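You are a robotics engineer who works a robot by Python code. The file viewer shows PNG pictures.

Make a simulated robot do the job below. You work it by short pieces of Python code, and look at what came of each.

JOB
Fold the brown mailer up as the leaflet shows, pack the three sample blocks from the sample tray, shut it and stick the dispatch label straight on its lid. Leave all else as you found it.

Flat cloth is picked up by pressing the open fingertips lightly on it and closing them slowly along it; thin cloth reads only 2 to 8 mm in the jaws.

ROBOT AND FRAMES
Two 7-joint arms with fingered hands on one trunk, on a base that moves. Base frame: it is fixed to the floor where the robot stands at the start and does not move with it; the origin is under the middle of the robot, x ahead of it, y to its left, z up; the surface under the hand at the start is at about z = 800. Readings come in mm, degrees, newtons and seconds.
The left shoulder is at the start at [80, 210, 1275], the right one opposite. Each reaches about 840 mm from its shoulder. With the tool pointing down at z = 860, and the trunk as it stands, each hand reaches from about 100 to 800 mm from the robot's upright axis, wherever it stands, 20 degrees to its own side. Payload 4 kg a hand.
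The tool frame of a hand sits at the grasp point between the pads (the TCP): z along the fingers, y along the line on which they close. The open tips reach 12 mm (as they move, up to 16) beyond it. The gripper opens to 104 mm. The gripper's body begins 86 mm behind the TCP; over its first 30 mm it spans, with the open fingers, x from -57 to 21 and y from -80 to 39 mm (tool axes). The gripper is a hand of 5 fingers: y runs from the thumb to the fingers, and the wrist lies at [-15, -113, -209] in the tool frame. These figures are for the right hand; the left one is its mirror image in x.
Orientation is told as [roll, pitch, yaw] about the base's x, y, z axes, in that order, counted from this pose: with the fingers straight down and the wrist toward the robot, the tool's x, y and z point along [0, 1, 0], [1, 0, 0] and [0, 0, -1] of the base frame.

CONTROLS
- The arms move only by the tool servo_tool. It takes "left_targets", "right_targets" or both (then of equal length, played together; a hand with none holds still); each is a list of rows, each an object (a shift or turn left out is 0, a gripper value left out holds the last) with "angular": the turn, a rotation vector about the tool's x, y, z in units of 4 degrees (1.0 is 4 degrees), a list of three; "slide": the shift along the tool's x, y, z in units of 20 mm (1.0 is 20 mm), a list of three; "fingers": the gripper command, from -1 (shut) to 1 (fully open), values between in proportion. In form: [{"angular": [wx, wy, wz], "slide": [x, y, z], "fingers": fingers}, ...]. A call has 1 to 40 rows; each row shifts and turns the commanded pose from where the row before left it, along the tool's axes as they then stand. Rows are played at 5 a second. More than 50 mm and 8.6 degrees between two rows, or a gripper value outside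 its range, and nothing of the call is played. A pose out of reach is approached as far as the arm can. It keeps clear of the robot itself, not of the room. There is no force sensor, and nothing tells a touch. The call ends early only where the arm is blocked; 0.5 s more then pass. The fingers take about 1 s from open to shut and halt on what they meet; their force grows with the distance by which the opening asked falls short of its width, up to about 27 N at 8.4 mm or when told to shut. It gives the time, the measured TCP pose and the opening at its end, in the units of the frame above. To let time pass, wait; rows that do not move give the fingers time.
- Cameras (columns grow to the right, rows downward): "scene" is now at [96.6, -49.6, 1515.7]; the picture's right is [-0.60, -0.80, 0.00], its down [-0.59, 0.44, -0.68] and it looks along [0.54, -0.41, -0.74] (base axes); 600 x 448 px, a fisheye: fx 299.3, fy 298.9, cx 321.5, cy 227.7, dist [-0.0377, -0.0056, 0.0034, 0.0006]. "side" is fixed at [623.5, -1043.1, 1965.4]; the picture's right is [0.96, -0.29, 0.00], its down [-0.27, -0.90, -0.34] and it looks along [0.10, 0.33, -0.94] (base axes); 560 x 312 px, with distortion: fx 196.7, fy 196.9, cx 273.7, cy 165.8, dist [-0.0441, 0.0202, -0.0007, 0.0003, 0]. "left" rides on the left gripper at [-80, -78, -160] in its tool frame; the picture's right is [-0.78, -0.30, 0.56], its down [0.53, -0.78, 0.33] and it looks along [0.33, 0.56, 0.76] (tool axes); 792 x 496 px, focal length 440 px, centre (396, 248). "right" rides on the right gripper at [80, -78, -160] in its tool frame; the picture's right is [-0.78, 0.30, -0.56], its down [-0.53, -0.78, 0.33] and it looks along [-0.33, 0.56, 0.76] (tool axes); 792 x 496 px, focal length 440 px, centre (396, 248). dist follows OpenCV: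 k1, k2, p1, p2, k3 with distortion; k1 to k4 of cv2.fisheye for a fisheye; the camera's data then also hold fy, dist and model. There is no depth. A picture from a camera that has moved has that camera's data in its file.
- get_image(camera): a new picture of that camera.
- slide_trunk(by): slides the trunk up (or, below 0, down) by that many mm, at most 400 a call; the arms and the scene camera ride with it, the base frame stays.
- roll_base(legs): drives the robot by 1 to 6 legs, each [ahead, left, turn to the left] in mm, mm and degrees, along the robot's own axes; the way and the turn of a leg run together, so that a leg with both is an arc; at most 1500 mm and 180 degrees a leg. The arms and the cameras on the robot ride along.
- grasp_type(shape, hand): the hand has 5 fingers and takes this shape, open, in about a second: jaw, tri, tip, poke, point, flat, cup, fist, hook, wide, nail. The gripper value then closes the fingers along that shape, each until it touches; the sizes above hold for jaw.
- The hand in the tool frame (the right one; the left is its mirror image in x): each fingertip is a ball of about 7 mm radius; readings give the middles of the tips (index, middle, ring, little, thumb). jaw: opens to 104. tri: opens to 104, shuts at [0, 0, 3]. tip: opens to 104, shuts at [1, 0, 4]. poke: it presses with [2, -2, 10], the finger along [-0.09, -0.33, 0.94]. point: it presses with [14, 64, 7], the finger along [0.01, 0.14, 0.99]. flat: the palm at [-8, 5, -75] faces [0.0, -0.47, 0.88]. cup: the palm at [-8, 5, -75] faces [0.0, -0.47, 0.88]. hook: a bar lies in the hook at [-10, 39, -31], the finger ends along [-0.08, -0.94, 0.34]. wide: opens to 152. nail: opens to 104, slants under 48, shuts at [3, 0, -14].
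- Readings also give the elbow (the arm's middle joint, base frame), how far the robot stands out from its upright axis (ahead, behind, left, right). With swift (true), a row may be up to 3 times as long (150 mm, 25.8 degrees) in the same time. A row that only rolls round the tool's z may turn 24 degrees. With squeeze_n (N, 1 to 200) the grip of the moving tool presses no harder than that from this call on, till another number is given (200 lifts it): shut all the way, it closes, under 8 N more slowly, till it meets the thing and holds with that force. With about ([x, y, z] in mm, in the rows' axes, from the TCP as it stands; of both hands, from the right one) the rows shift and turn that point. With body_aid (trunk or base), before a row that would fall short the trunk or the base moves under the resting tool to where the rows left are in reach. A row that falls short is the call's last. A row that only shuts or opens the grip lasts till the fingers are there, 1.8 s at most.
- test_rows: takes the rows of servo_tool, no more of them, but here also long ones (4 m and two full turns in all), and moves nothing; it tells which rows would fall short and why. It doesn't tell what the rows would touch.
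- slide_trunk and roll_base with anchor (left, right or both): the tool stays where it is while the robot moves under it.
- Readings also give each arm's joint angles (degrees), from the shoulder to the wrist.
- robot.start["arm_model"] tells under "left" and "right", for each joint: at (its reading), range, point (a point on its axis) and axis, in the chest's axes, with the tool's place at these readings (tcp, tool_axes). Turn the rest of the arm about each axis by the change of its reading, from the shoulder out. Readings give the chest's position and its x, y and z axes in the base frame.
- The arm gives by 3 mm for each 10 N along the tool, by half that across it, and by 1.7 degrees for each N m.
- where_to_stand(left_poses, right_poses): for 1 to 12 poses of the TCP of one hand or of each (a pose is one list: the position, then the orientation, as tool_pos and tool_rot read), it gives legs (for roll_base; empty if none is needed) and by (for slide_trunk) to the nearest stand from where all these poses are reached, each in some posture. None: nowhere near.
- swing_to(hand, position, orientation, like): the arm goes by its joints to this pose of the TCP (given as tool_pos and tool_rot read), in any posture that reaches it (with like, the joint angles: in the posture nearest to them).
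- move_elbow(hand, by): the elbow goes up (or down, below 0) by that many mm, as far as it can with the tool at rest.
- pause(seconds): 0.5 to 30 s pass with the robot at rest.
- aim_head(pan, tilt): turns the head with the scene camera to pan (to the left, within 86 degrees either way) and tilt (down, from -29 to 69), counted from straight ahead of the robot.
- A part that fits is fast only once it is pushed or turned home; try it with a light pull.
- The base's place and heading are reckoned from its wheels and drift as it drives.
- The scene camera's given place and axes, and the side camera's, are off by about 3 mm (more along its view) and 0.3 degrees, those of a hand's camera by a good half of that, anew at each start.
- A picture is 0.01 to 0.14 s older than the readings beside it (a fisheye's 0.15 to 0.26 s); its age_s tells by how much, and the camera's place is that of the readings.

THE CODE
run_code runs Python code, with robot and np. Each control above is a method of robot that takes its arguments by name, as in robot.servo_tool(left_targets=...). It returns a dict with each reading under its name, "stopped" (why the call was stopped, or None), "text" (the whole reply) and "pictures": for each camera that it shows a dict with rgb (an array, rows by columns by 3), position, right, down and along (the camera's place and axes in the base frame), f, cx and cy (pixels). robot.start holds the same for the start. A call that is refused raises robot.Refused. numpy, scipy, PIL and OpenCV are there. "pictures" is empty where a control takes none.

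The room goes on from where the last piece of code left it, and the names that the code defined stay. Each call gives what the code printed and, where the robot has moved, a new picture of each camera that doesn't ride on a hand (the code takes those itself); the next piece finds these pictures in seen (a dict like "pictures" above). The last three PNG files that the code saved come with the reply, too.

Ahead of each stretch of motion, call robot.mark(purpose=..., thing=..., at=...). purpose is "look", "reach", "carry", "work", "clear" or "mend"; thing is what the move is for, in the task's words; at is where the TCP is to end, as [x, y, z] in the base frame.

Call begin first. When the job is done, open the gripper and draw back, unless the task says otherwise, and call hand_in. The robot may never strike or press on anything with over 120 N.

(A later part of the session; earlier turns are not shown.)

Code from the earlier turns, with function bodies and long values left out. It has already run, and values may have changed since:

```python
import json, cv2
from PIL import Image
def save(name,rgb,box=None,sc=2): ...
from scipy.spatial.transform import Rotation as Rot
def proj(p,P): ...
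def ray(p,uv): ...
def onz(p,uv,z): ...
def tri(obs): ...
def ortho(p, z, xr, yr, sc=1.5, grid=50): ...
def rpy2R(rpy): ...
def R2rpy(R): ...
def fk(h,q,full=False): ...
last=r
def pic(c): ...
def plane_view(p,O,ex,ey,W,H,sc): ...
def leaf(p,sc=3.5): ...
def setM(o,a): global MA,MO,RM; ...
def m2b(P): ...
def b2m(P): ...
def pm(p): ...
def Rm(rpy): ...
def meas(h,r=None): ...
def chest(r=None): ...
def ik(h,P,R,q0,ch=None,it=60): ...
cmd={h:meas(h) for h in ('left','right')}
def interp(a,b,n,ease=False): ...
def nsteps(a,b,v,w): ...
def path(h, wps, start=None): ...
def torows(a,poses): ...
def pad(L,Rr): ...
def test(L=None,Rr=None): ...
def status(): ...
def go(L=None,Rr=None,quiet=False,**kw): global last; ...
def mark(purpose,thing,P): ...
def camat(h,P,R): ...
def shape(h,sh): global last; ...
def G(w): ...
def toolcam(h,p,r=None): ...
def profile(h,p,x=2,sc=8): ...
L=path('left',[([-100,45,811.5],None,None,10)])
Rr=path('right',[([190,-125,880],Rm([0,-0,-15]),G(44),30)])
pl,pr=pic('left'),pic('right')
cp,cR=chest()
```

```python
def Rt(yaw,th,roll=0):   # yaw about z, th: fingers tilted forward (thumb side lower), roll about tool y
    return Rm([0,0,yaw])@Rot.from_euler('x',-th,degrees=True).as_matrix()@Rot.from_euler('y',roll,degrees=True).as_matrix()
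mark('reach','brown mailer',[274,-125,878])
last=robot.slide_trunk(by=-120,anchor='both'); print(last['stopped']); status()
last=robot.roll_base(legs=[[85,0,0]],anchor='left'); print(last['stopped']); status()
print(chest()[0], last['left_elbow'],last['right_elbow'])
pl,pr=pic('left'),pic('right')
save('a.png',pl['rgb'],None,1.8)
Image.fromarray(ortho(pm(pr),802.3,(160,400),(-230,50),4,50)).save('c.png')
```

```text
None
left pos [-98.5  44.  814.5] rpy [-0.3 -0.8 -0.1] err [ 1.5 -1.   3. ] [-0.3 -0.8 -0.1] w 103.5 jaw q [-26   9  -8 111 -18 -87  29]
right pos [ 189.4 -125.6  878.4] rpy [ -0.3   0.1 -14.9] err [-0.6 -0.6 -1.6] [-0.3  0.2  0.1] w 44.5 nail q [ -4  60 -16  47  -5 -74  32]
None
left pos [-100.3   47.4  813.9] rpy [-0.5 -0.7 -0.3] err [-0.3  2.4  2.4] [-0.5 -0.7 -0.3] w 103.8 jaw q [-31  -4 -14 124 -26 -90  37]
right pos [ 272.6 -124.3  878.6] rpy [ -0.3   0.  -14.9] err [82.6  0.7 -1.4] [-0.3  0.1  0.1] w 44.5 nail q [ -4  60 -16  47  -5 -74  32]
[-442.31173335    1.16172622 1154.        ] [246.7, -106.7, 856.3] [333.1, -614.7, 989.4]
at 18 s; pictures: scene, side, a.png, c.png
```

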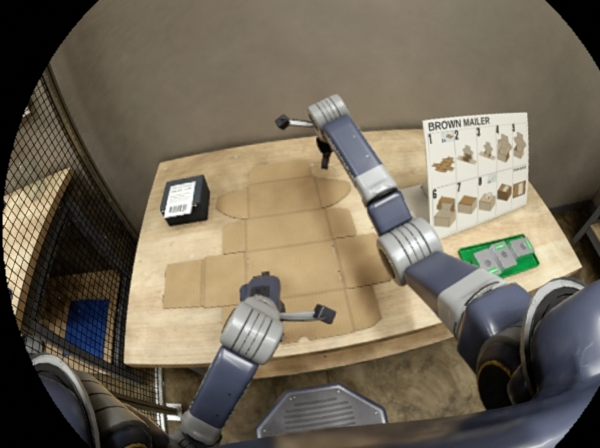

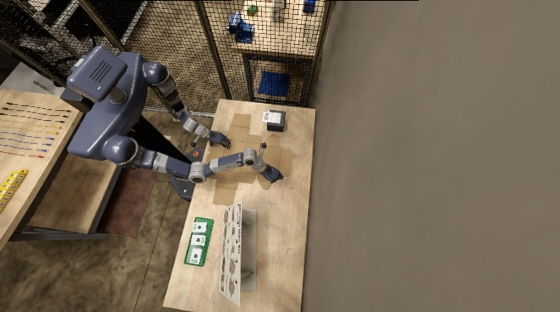

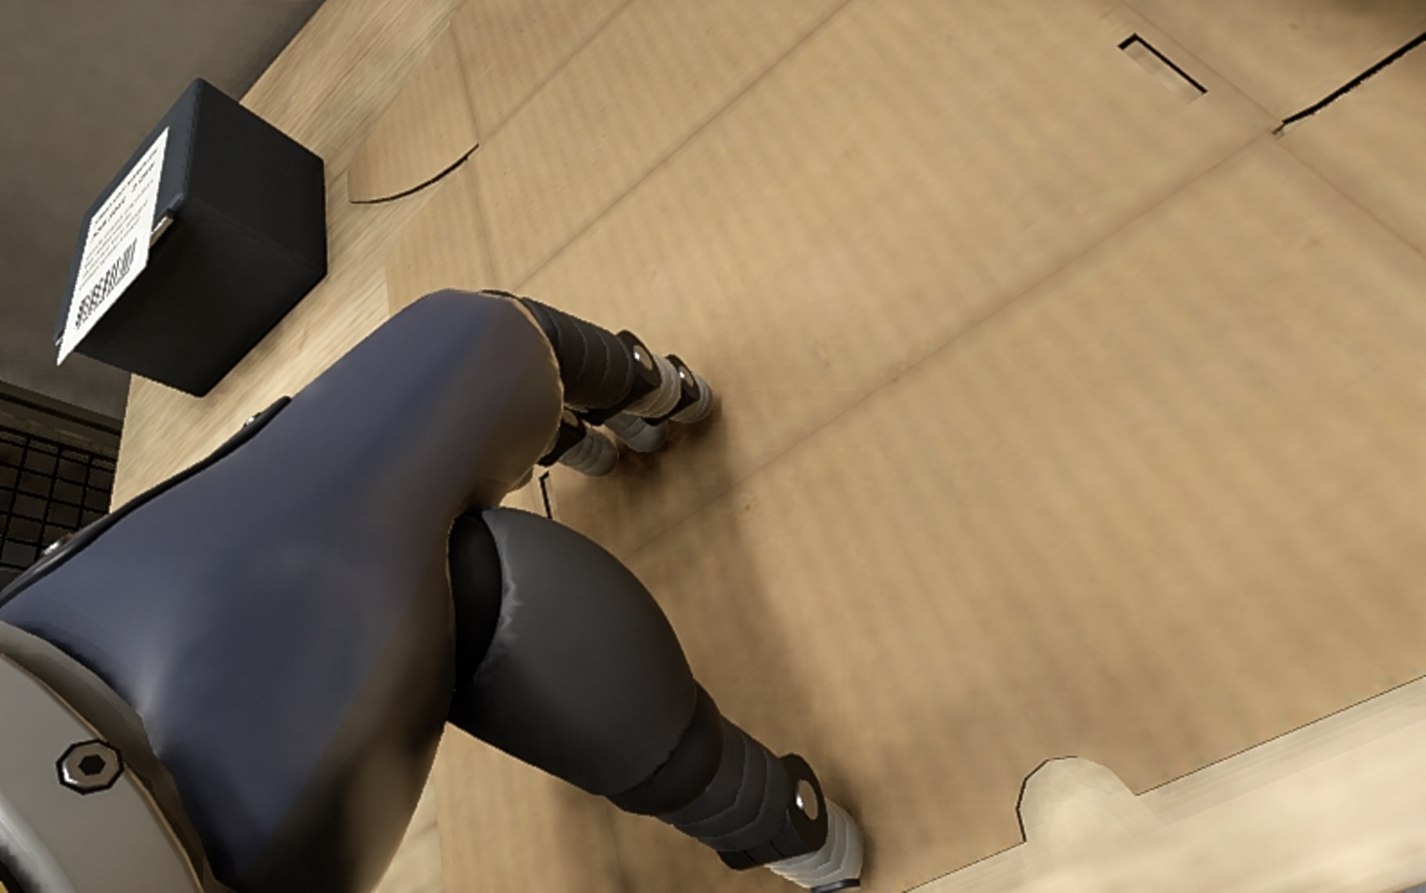

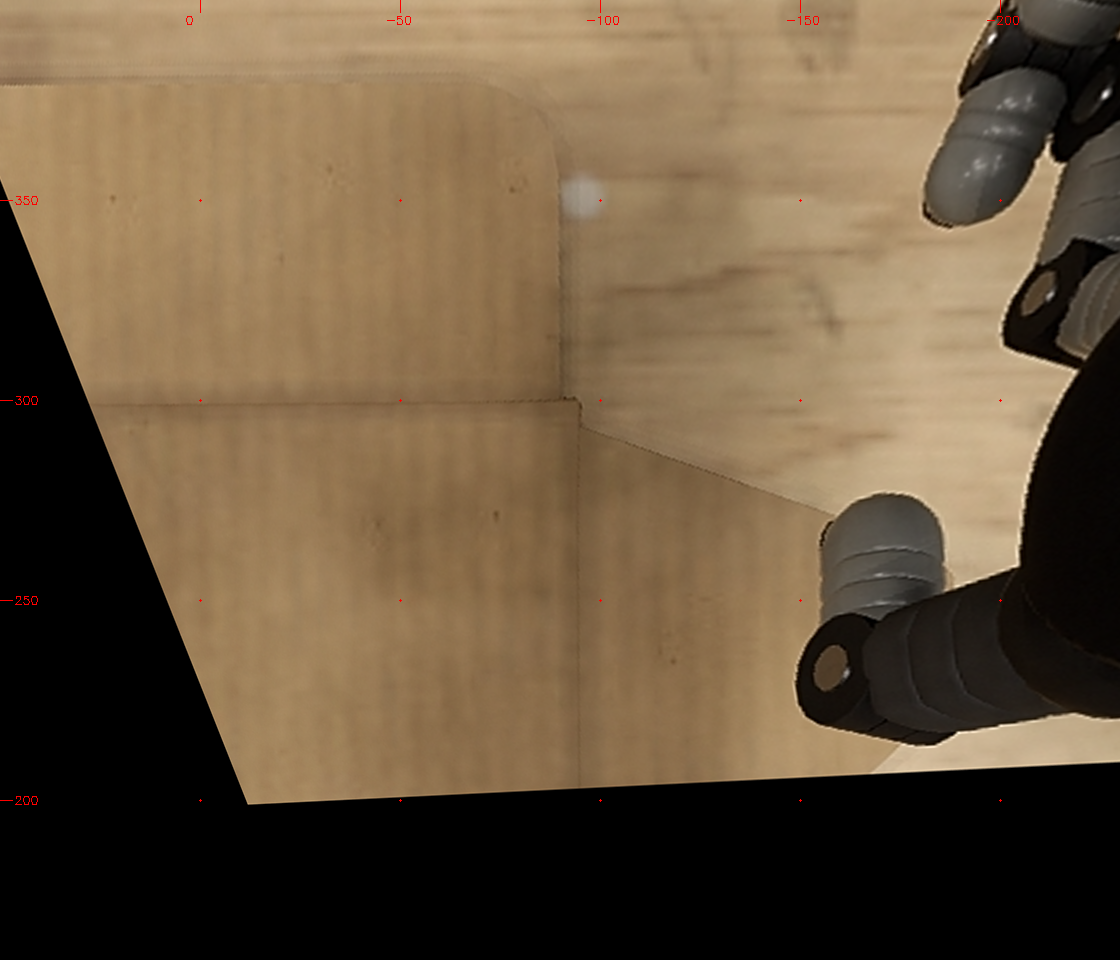

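```python
cmd['right']=meas('right')
IDX=np.array([0.4,28.3,-14.1])
def at(pt,R,off): return np.array(pt,float)-R@np.array(off,float)
def tips(h):
    P,R=meas(h); return P+np.array(last[h+'_fingertips'])@R.T
R1=Rt(-12,-4)
Rr=path('right',[(at([299,-113,822],R1,IDX),R1,None,20),(at([299,-113,813],R1,IDX),R1,None,5)])
test(None,Rr)
mark('reach','brown mailer',Rr[-1][0])
go(None,Rr); print(tips('right')[[0,4]].round(1))
go(None,path('right',[(at([299,-113,808.5],R1,IDX),R1,None,2.5)])); print(tips('right')[[0,4]].round(1),last['right_fingertips'])
pr=pic('right')
def overlay(p,pts=(),segs=(),sc=1.8,box=None,gam=1.0):
    q=pm(p); im=p['rgb']
    if gam!=1: im=(255*(im/255.)**gam).astype(np.uint8)
    o=np.zeros(2)
    if box is not None: im=im[box[1]:box[3],box[0]:box[2]]; o=np.array(box[:2])
    im=cv2.resize(im,None,fx=sc,fy=sc,interpolation=cv2.INTER_CUBIC)
    f=lambda P:tuple(int(round(v)) for v in np.clip((proj(q,np.array(P,float))-o+.5)*sc-.5,-5000,5000))
    for P in pts: cv2.drawMarker(im,f(P),(0,255,0),cv2.MARKER_CROSS,12,1)
    for a,b in segs:
        a=np.array(a,float);b=np.array(b,float)
        for t in np.arange(0,1,.125):
            A,B=a+(b-a)*t,a+(b-a)*(t+.125)
            if min((A-q['position'])@q['along'],(B-q['position'])@q['along'])>20: cv2.line(im,f(A),f(B),(0,255,255),1)
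    return im
def out(name,im): Image.fromarray(im).save(name)
out('a.png',overlay(pr,tips('right')[[0,4]],sc=4,box=(280,150,560,496),gam=0.6))
```

```text
every row is in reach
right fingertips at the last pose, as now bent (base frame): [[741.0, -714.0, 813.0], [710.0, -704.0, 848.0], [699.0, -716.0, 857.0], [692.0, -724.0, 864.0], [694.0, -679.0, 818.0]]
left pos [-100.2   47.4  814.4] rpy [-0.3 -0.9 -0.3] err [-0.2  2.4  2.9] [-0.3 -0.9 -0.3] w 103.8 jaw q [-31  -4 -14 124 -26 -90  37]
right pos [ 270.4 -107.9  801.2] rpy [  0.    4.  -12.2] err [ 0.  -0.6  0.3] [ 0.  -0.  -0.2] w 44.5 nail q [ -6  59 -16  36  -3 -64  31]
[[ 299.  -113.7  813.3]
 [ 242.1 -101.1  818.4]]
left pos [-100.2   47.7  814.3] rpy [-0.3 -0.8 -0.2] err [-0.2  2.7  2.8] [-0.3 -0.8 -0.2] w 103.8 jaw q [-31  -4 -14 124 -26 -90  37]
right pos [ 270.8 -106.7  796.1] rpy [  0.    4.  -12.2] err [ 0.5  0.6 -0.3] [ 0.  -0.  -0.2] w 44.5 nail q [ -6  58 -16  35  -3 -64  31]
[[ 299.5 -112.5  808.2]
 [ 242.6  -99.9  813.3]] [[0.4, 28.3, -14.1], [-9.1, -3.9, -46.7], [-25.7, -7.0, -54.7], [-36.0, -8.6, -62.0], [0.7, -30.2, -15.1]]
at 20 s; pictures: scene, side, a.png
```

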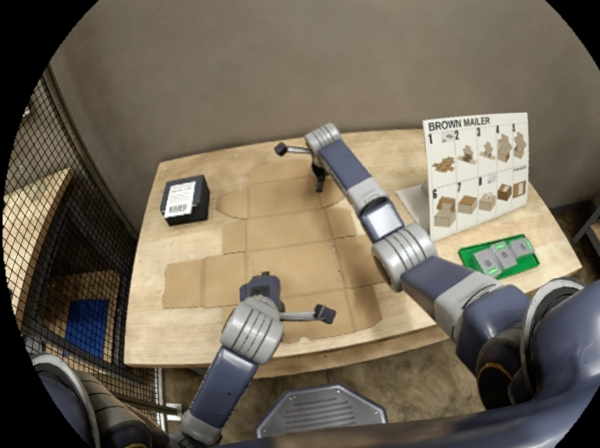

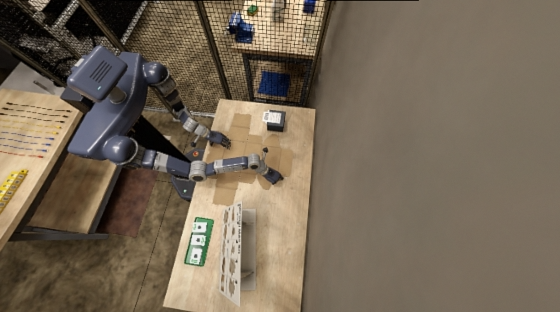

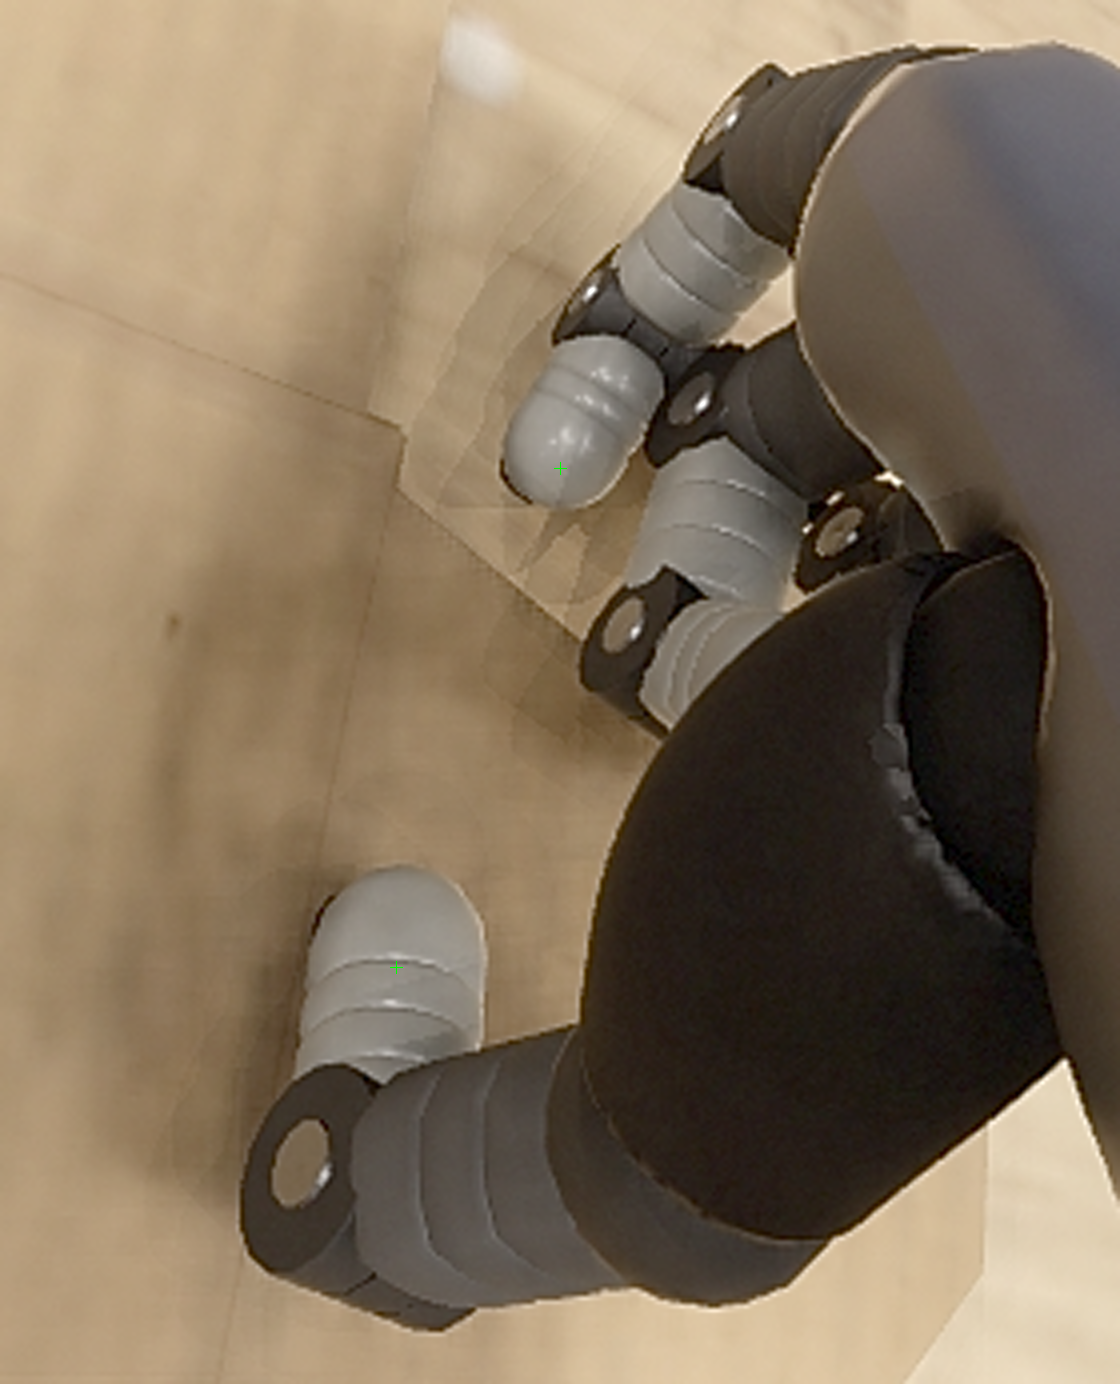

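```python
go(None,path('right',[(at([298,-113,805.5],R1,IDX),R1,None,2)])); print(tips('right')[[0,4]].round(1),last['right_fingertips'])
pr=pic('right')
out('a.png',overlay(pr,tips('right')[[0,4]],sc=4,box=(280,150,560,496),gam=0.6))
```

```text
left pos [-100.4   47.3  814.3] rpy [-0.4 -0.7 -0.3] err [-0.4  2.3  2.8] [-0.4 -0.7 -0.3] w 103.8 jaw q [-31  -4 -14 124 -26 -90  37]
right pos [ 269.5 -106.5  795.1] rpy [  0.    3.9 -12.2] err [0.2 0.8 1.7] [-0.  -0.1 -0.2] w 44.4 nail q [ -6  58 -16  35  -3 -63  32]
[[ 298.2 -112.3  807.2]
 [ 241.2  -99.7  812.2]] [[0.4, 28.3, -14.1], [-9.1, -3.9, -46.7], [-25.7, -7.0, -54.7], [-36.0, -8.6, -62.0], [0.7, -30.2, -15.1]]
at 21 s; pictures: scene, side, a.png
```

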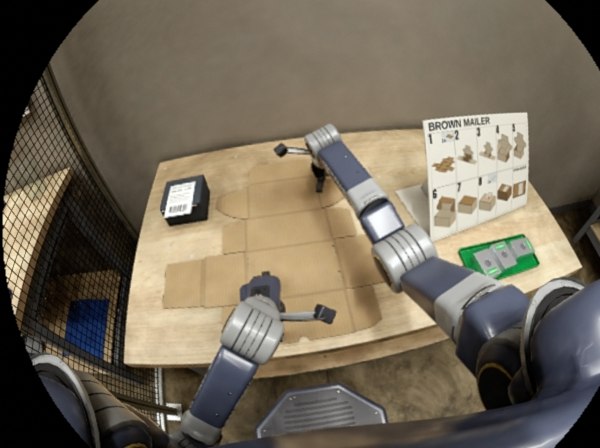

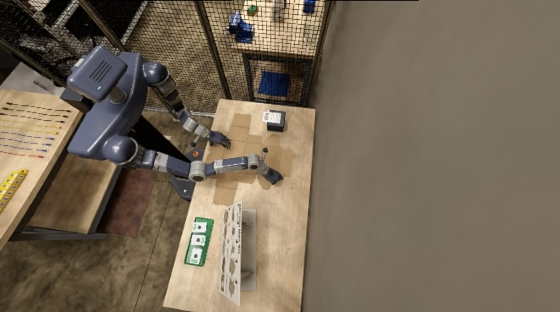

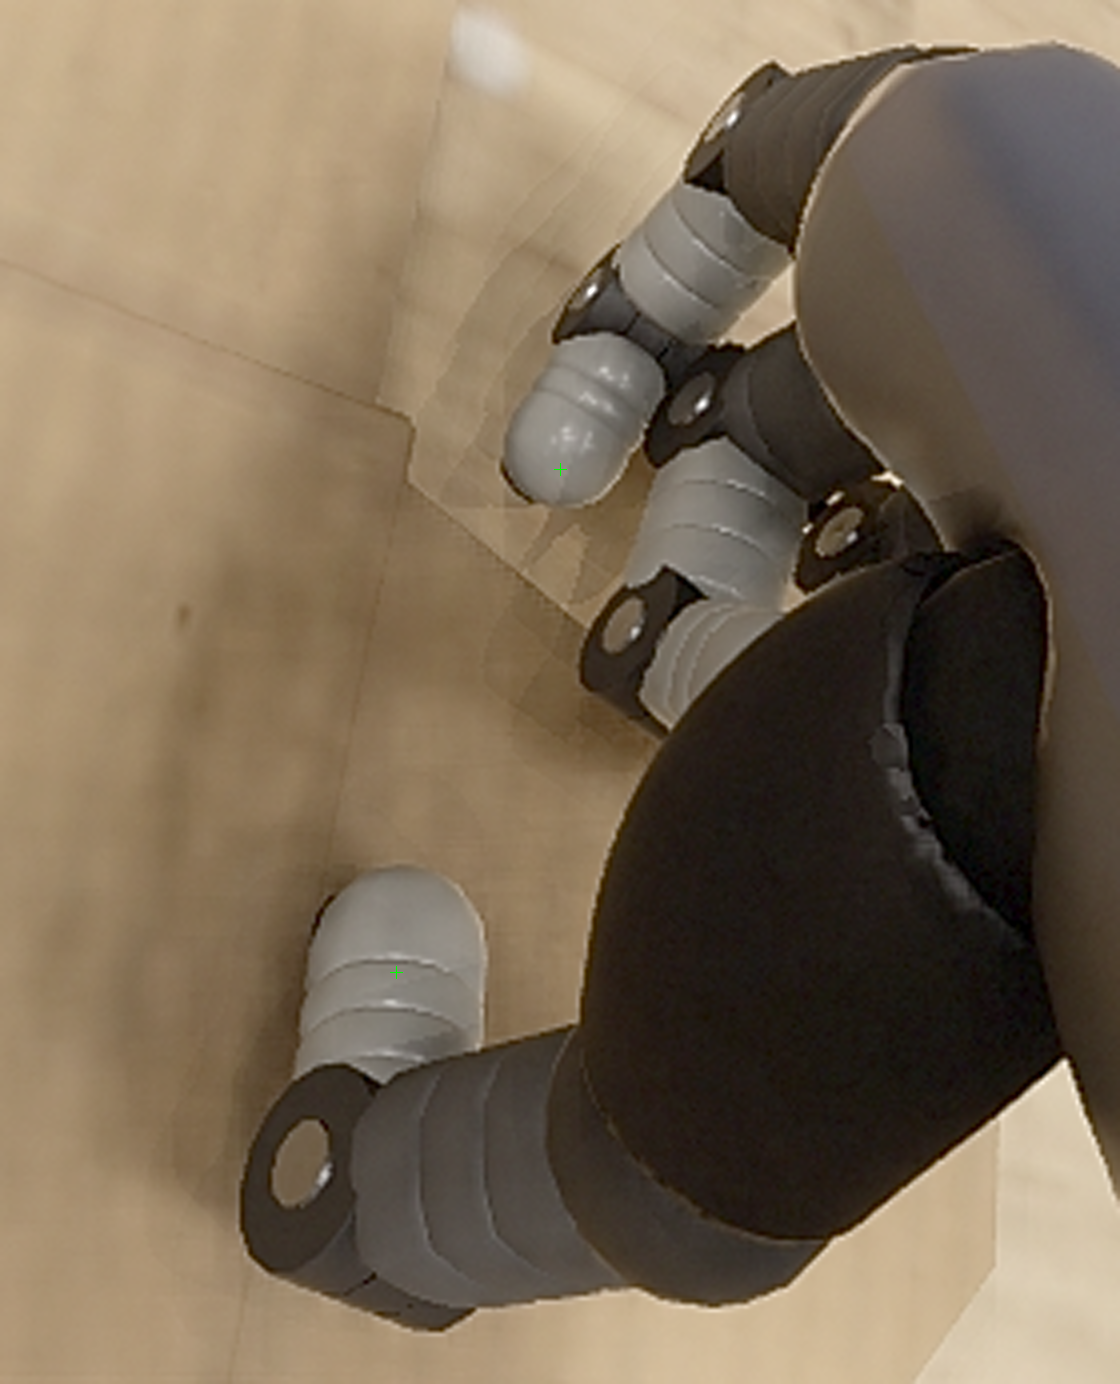

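```python
mark('work','brown mailer',cmd['right'][0])
go(None,path('right',[(None,None,-1,2)]),squeeze_n=3); print(tips('right')[[0,4]].round(1),last['right_fingertips'],last['time'])
pr=pic('right')
out('a.png',overlay(pr,tips('right')[[0,4]],sc=4,box=(280,150,560,496),gam=0.6))
```

```text
left pos [-100.1   47.5  814.2] rpy [-0.3 -0.8 -0.2] err [-0.1  2.5  2.7] [-0.3 -0.8 -0.2] w 103.8 jaw q [-31  -4 -14 124 -26 -90  37]
right pos [ 270.5 -108.3  793.6] rpy [  0.    4.  -12.2] err [ 1.1 -1.   0.2] [ 0.  -0.  -0.2] w 29.4 nail q [ -6  58 -16  35  -3 -63  32]
[[ 291.  -110.7  806.9]
 [ 249.6 -102.1  811.5]] [[2.0, 19.6, -14.7], [-8.5, -4.0, -50.7], [-24.7, -7.0, -59.2], [-36.2, -7.6, -65.1], [1.7, -22.9, -16.3]] 22.6
at 23 s; pictures: scene, side, a.png
```

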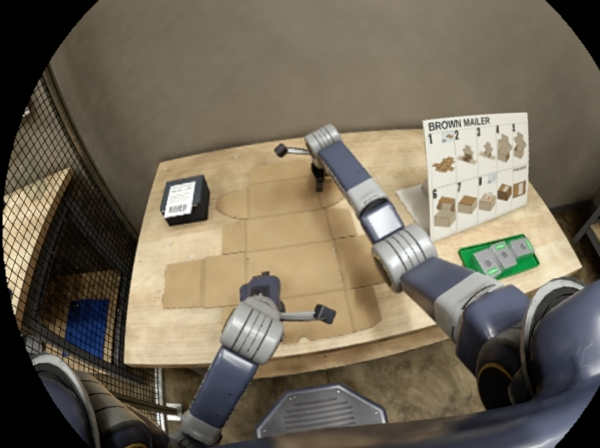

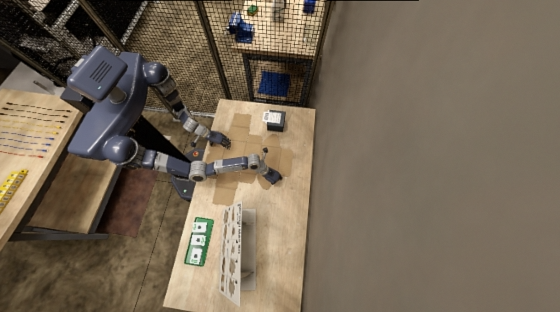

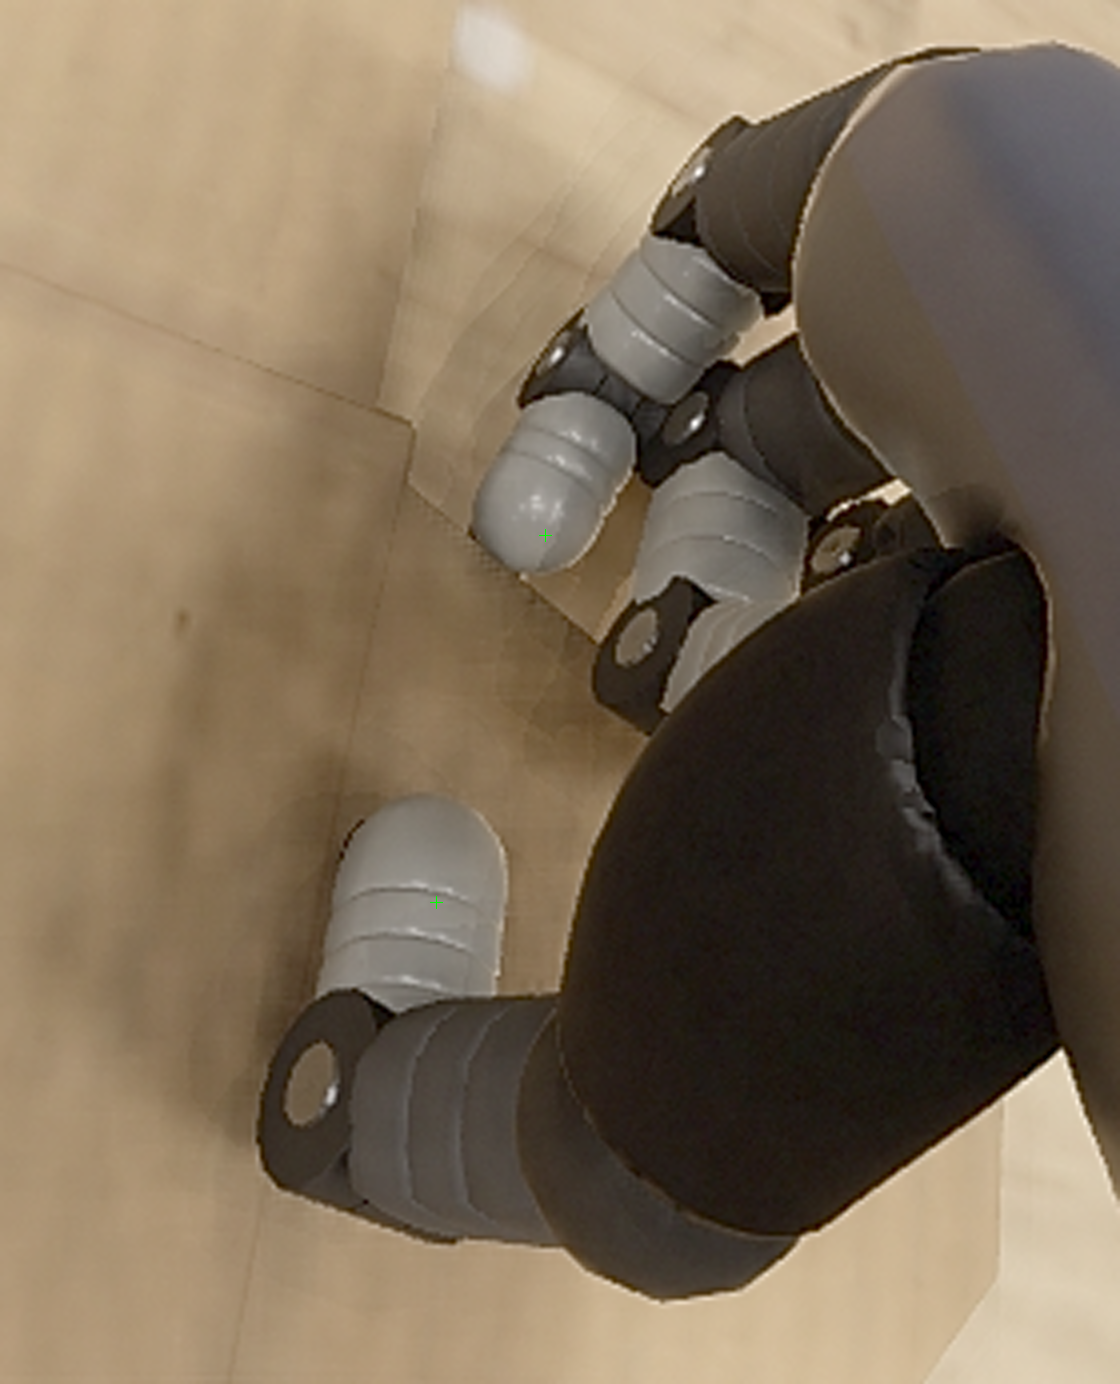

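```python
def arc(pose,C,axis,angs,g,rot=1.0):
    P,R=pose; o=[]
    for a in angs:
        Q=Rot.from_rotvec(np.array(axis,float)*np.radians(a)).as_matrix(); Qr=Rot.from_rotvec(np.array(axis,float)*np.radians(a*rot)).as_matrix()
        o.append((np.array(C)+Q@(P-np.array(C)),Qr@R,g))
    return o
HB=np.array([66.5,0,801.])
P,R=cmd['right']
seat=path('right',[(P+[-1.5,0.3,-1.0],None,None,1,2)])
base_pose=(seat[-1][0],seat[-1][1])
go(None,seat+[seat[-1]]+arc(base_pose,HB,[0,-1,0],[0.5,1.2,2,3,4,5],-1)); print(tips('right')[[0,4]].round(1),last['right_fingertips'],last['time'])
pr=pic('right')
out('a.png',overlay(pr,tips('right')[[0,4]],sc=4,box=(280,150,560,496),gam=0.6))
save('b.png',pr['rgb'],None,1.5)
```

```text
left pos [-100.3   47.4  813.7] rpy [-0.3 -0.6 -0.3] err [-0.3  2.4  2.2] [-0.3 -0.6 -0.3] w 102.6 jaw q [-31  -4 -14 124 -26 -90  37]
right pos [ 268.5 -108.   810.4] rpy [  0.9  -0.7 -11.8] err [ 0.6 -1.   0.4] [-0.1  0.2  0.2] w 0.0 nail q [ -5  54 -17  45  -5 -64  32]
[[ 273.3 -104.9  824.6]
 [ 260.9 -104.4  825.1]] [[4.3, 4.3, -14.1], [-9.1, -3.7, -48.0], [-24.8, -7.2, -55.9], [-37.0, -7.2, -61.0], [2.2, -8.0, -14.8]] 26.5
at 26 s; pictures: scene, side, a.png, b.png
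```

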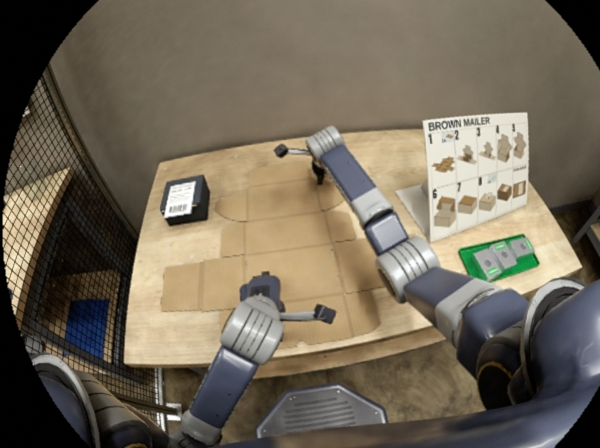

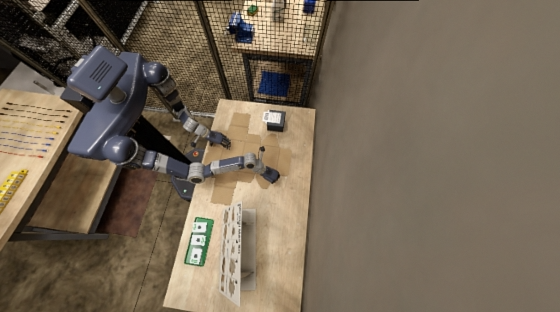

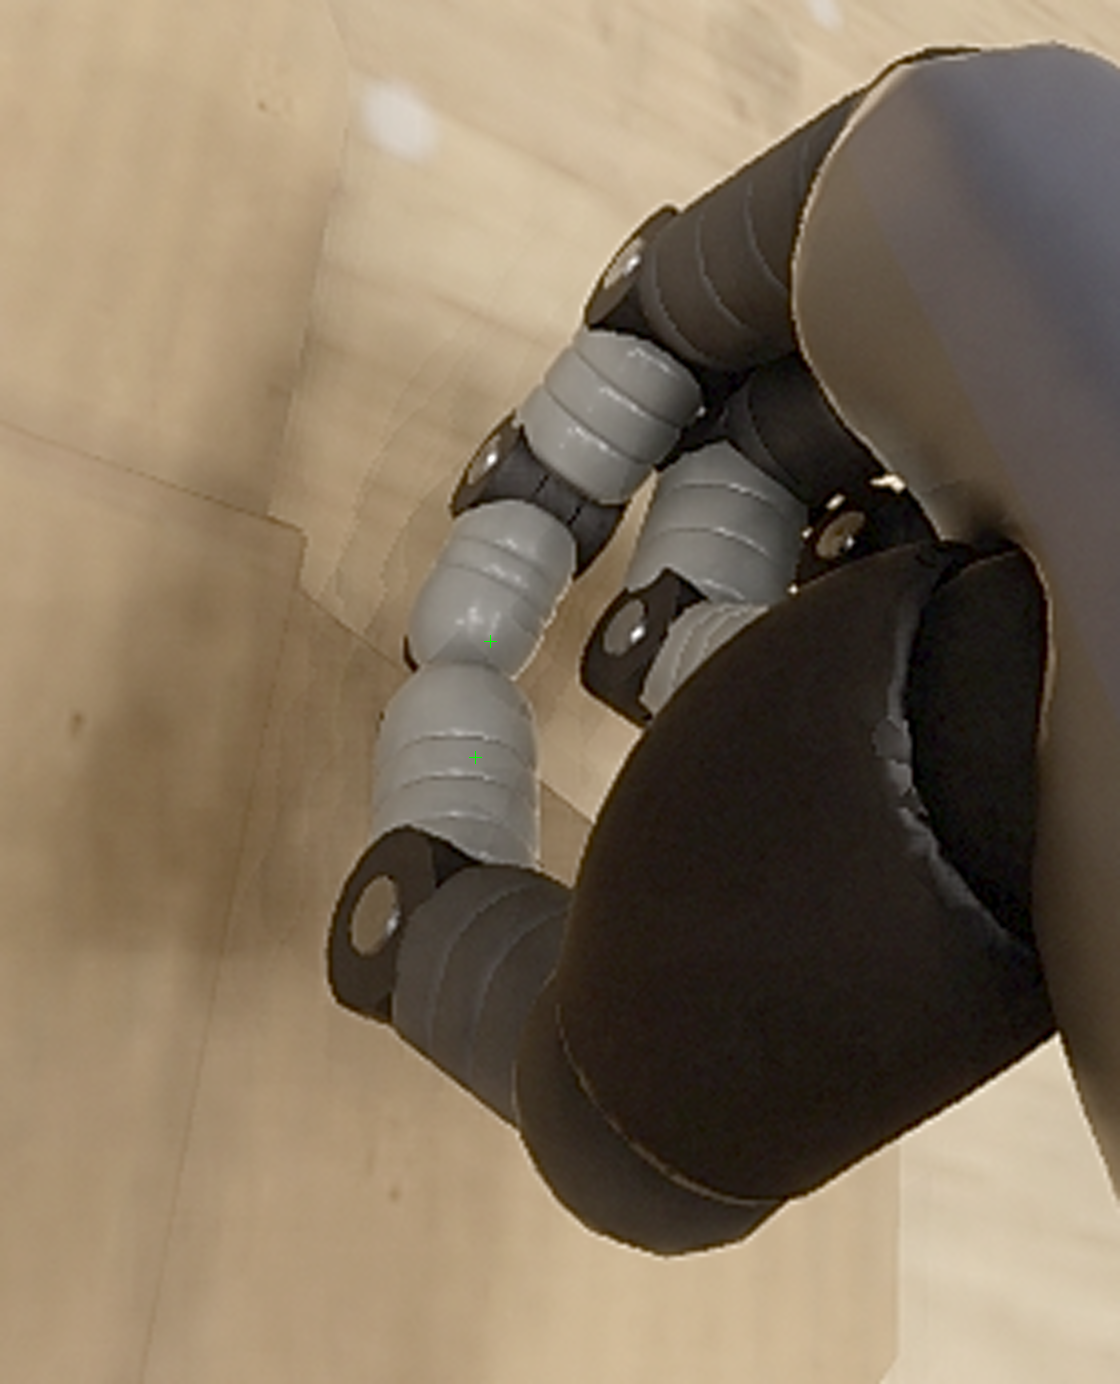

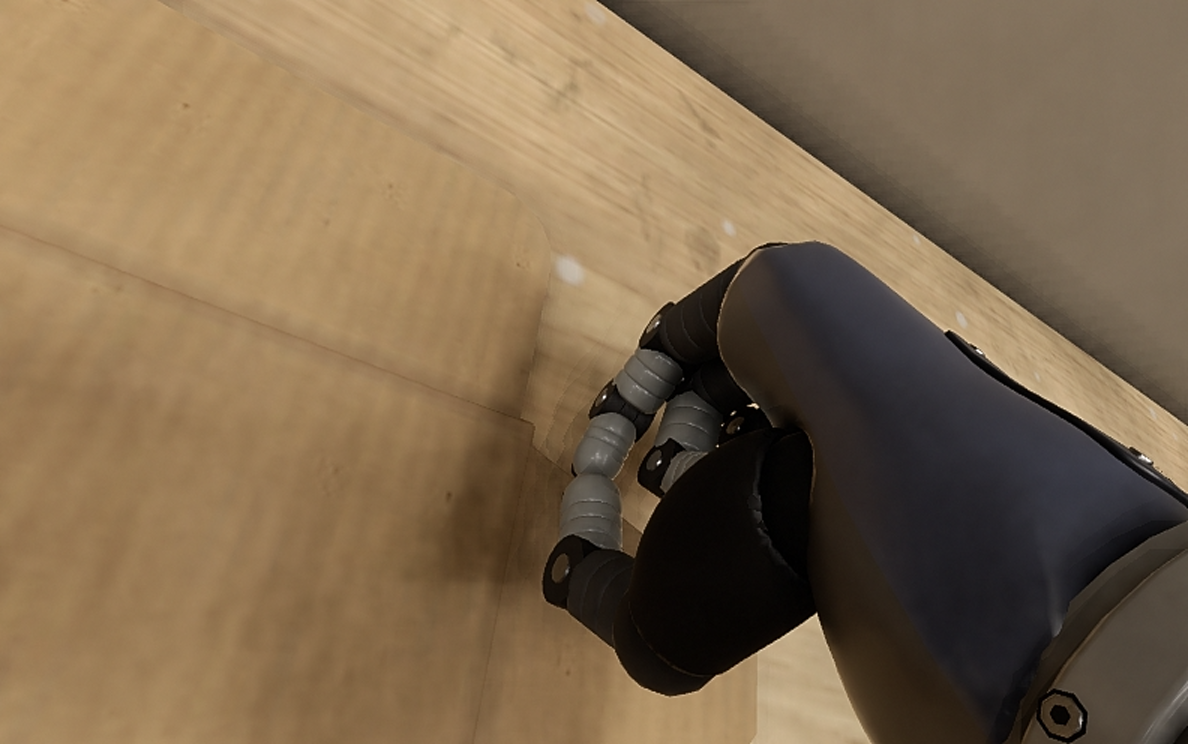

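```python
pl=pic('left')
out('a.png',ortho(pm(pl),801.5,(-200,200),(-150,220),3,50))
out('b.png',ortho(pm(pr),801.5,(160,400),(-230,50),4,50))
out('c.png',overlay(pl,tips('left'),sc=4,box=(240,150,520,496),gam=0.6))
print(last['left_fingertips'],tips('left').round(1))
```

```text
[[-6.0, 58.2, 2.7], [11.2, 59.4, 2.4], [27.9, 59.7, -0.1], [42.7, 56.7, -19.3], [0.8, -60.4, 2.3]] [[ -42.1   41.   811.6]
 [ -40.8   58.2  811.9]
 [ -40.4   74.9  814.3]
 [ -43.6   89.9  833.4]
 [-160.6   48.5  810.8]]
at 26 s; pictures: a.png, b.png, c.png
```

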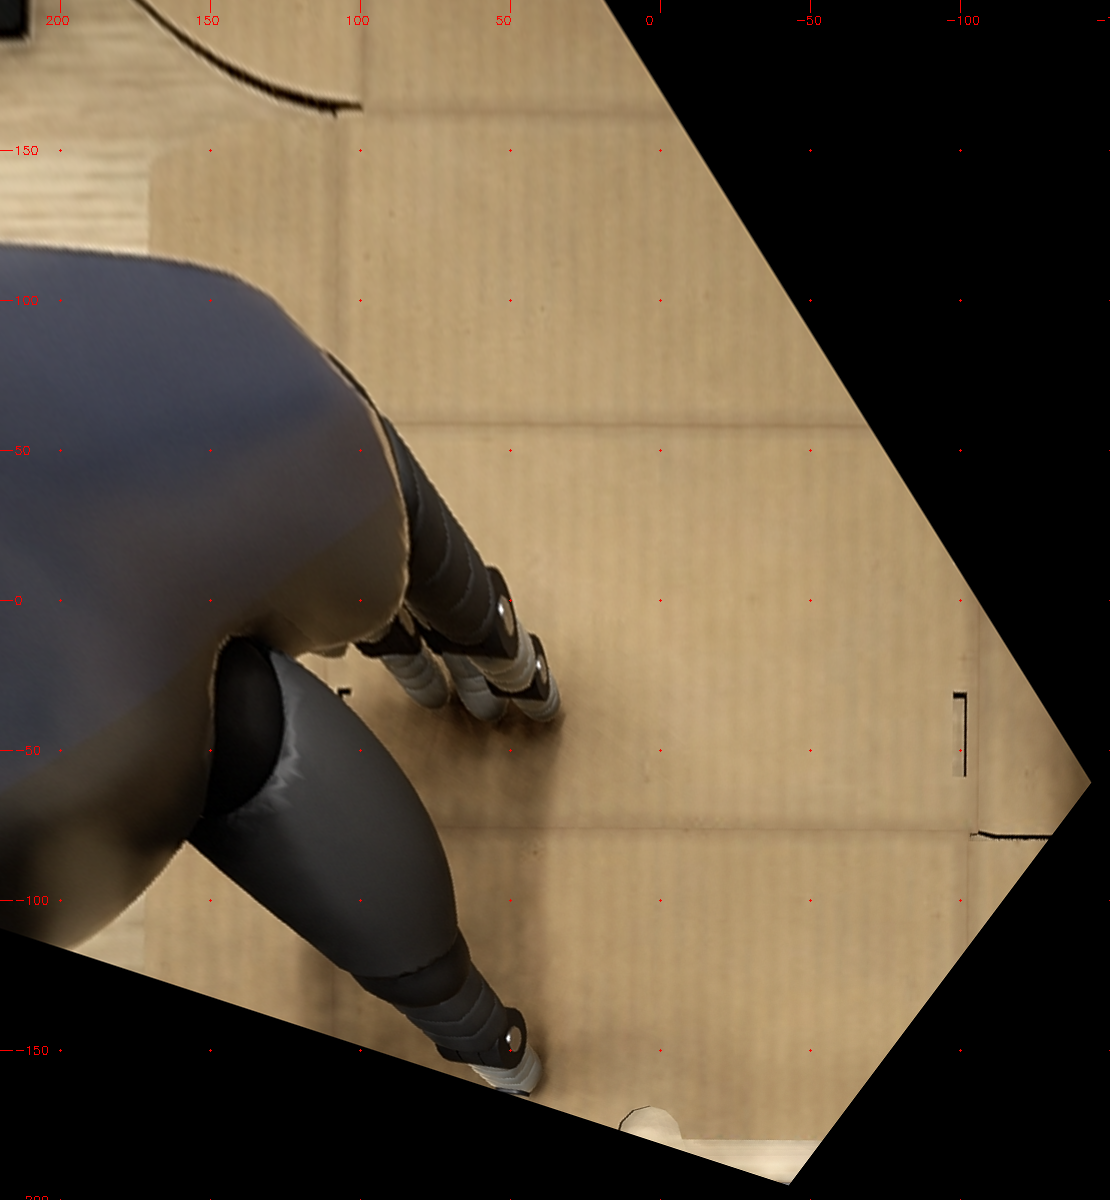

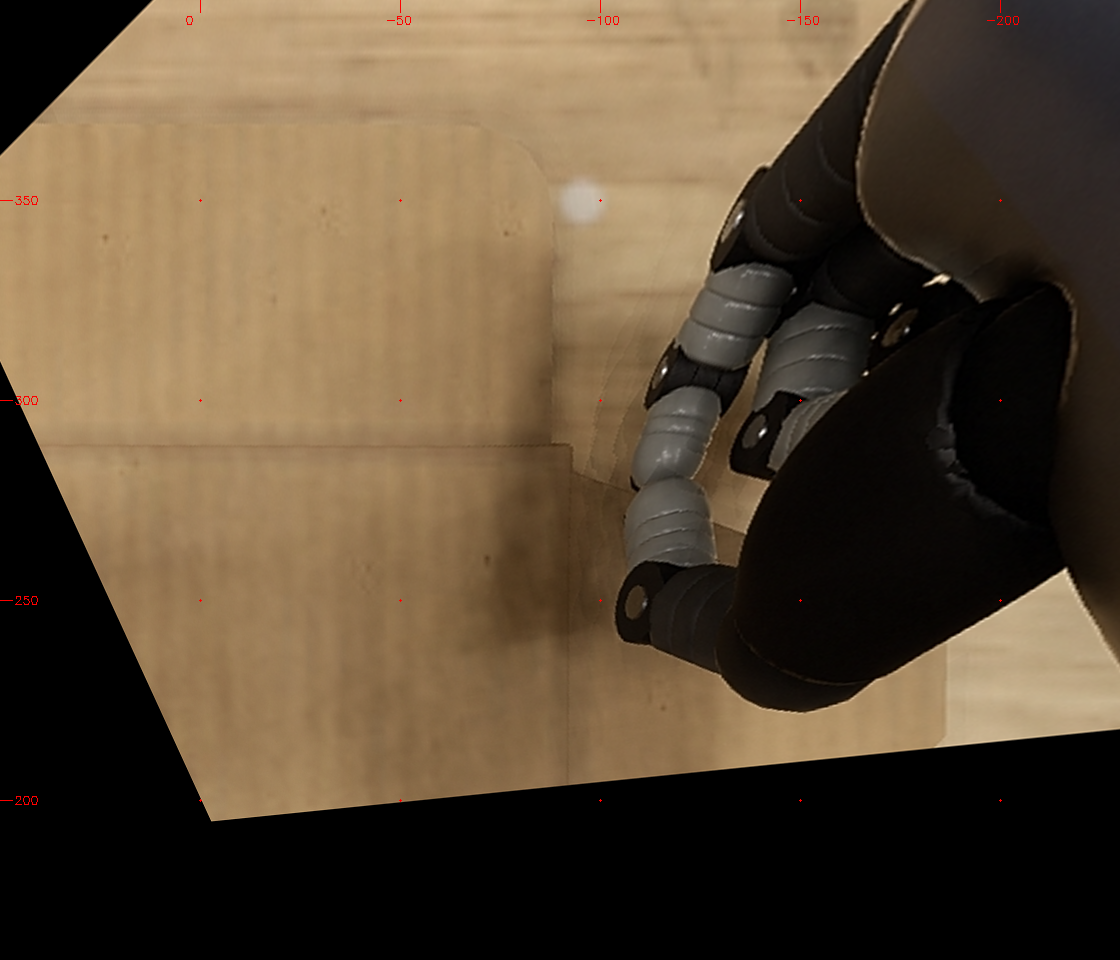

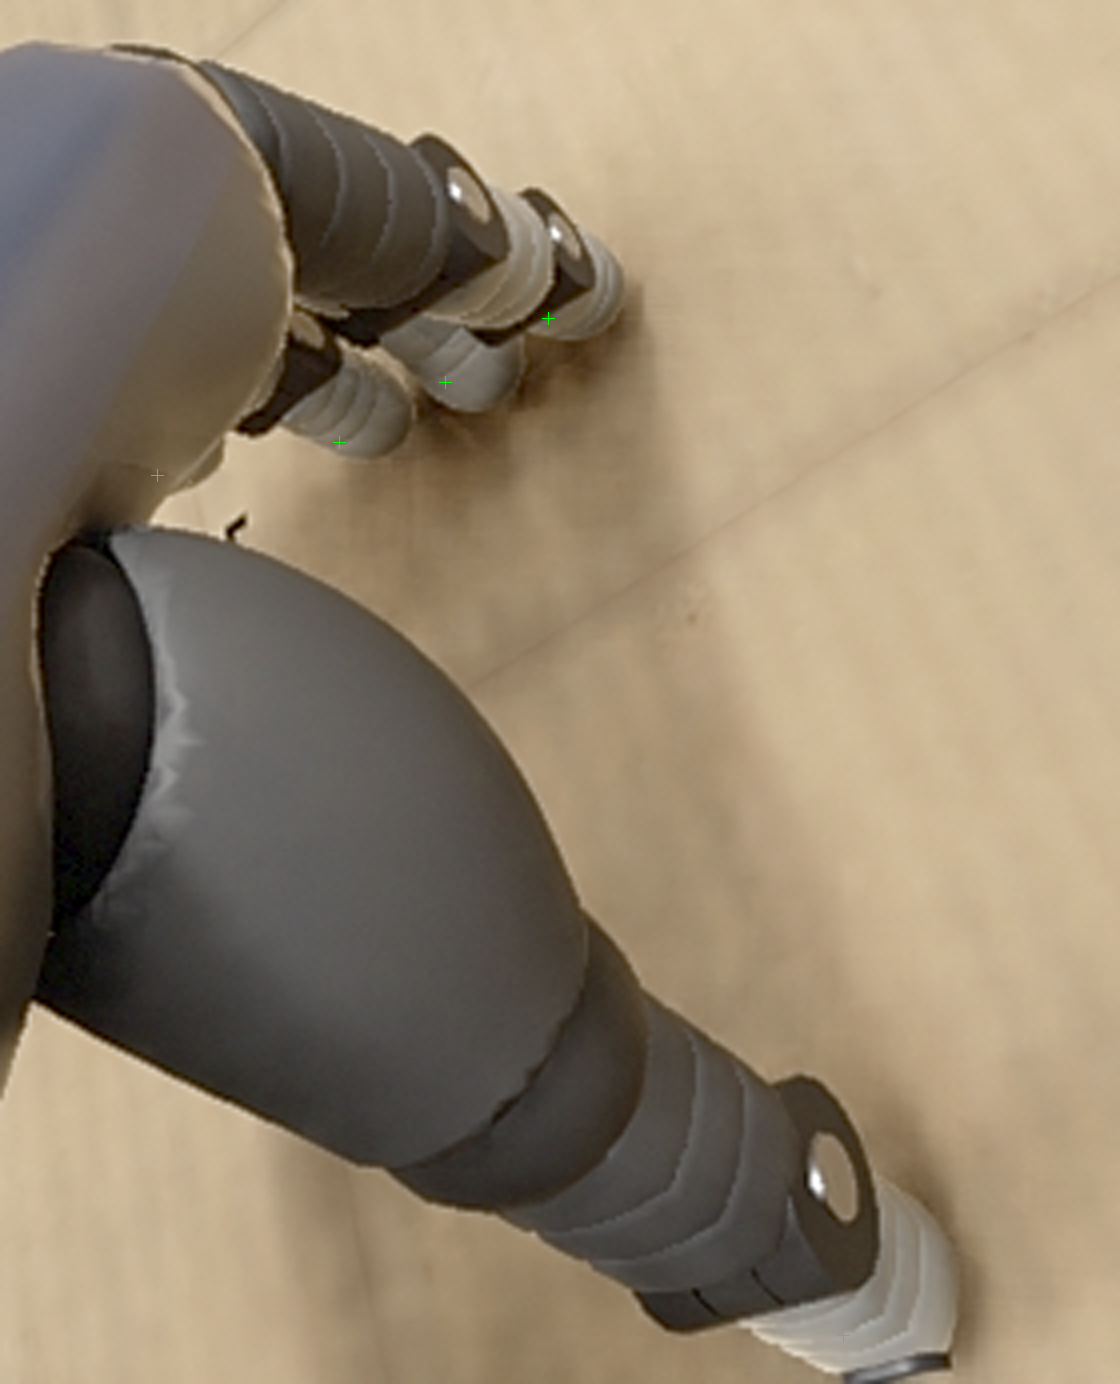

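```python
mark('mend','brown mailer',[250,-105,793])
R1=Rt(-12,-3.5)
IDX=np.array([1.0,26.5,-14.2])
L=path('left',[(cmd['left'][0]+[0,0,-4.5],None,None,1.5)])
Rr=path('right',[(at([287,-111,818],R1,IDX),R1,G(40),10,5),(at([287,-111,804.5],R1,IDX),R1,None,4)])
go(L,Rr,squeeze_n=200); print(tips('right')[[0,4]].round(1),last['right_fingertips'],last['left_fingertips'])
go(None,path('right',[(at([275.5,-108.5,804.5],R1,IDX),R1,None,2)])); print(tips('right')[[0,4]].round(1),last['right_fingertips'])
pr=pic('right')
out('a.png',overlay(pr,tips('right')[[0,4]],sc=4,box=(280,150,560,496),gam=0.6))
out('b.png',ortho(pm(pr),801.5,(160,400),(-230,50),4,50))
```

```text
left pos [-99.2  45.1 813.9] rpy [-0.3 -1.4 -0.2] err [0.8 0.1 6.9] [-0.3 -1.4 -0.2] w 97.3 jaw q [-31  -5 -14 123 -27 -89  38]
right pos [ 260.2 -106.2  794. ] rpy [  0.2   3.3 -12. ] err [0.1 0.1 2.1] [ 0.2 -0.2 -0. ] w 40.6 nail q [ -6  55 -16  40  -4 -65  31]
[[ 287.2 -110.3  806.6]
 [ 232.9 -100.3  810.5]] [[1.6, 26.5, -14.1], [-9.1, -3.7, -48.0], [-24.8, -7.2, -55.9], [-36.1, -8.1, -60.9], [0.1, -28.8, -14.9]] [[-6.0, 58.2, 2.7], [10.9, 60.0, 4.4], [27.9, 59.7, -0.1], [42.7, 56.7, -19.3], [-0.2, -59.5, 1.2]]
left pos [-98.9  45.1 812.7] rpy [-0.4 -1.4 -0.2] err [1.1 0.1 5.7] [-0.4 -1.4 -0.2] w 94.1 jaw q [-31  -5 -14 123 -27 -89  38]
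right pos [ 251.1 -104.6  795.3] rpy [  0.4   3.  -11.9] err [ 2.5 -0.8  3.4] [ 0.3 -0.6  0.1] w 41.6 nail q [ -5  53 -16  45  -4 -66  32]
[[ 279.  -109.5  807.6]
 [ 223.7  -98.8  811.7]] [[1.1, 27.6, -13.8], [-9.1, -3.7, -48.0], [-24.8, -7.2, -55.9], [-36.1, -8.1, -60.9], [0.1, -28.8, -14.9]]
at 31 s; pictures: scene, side, a.png, b.png
```

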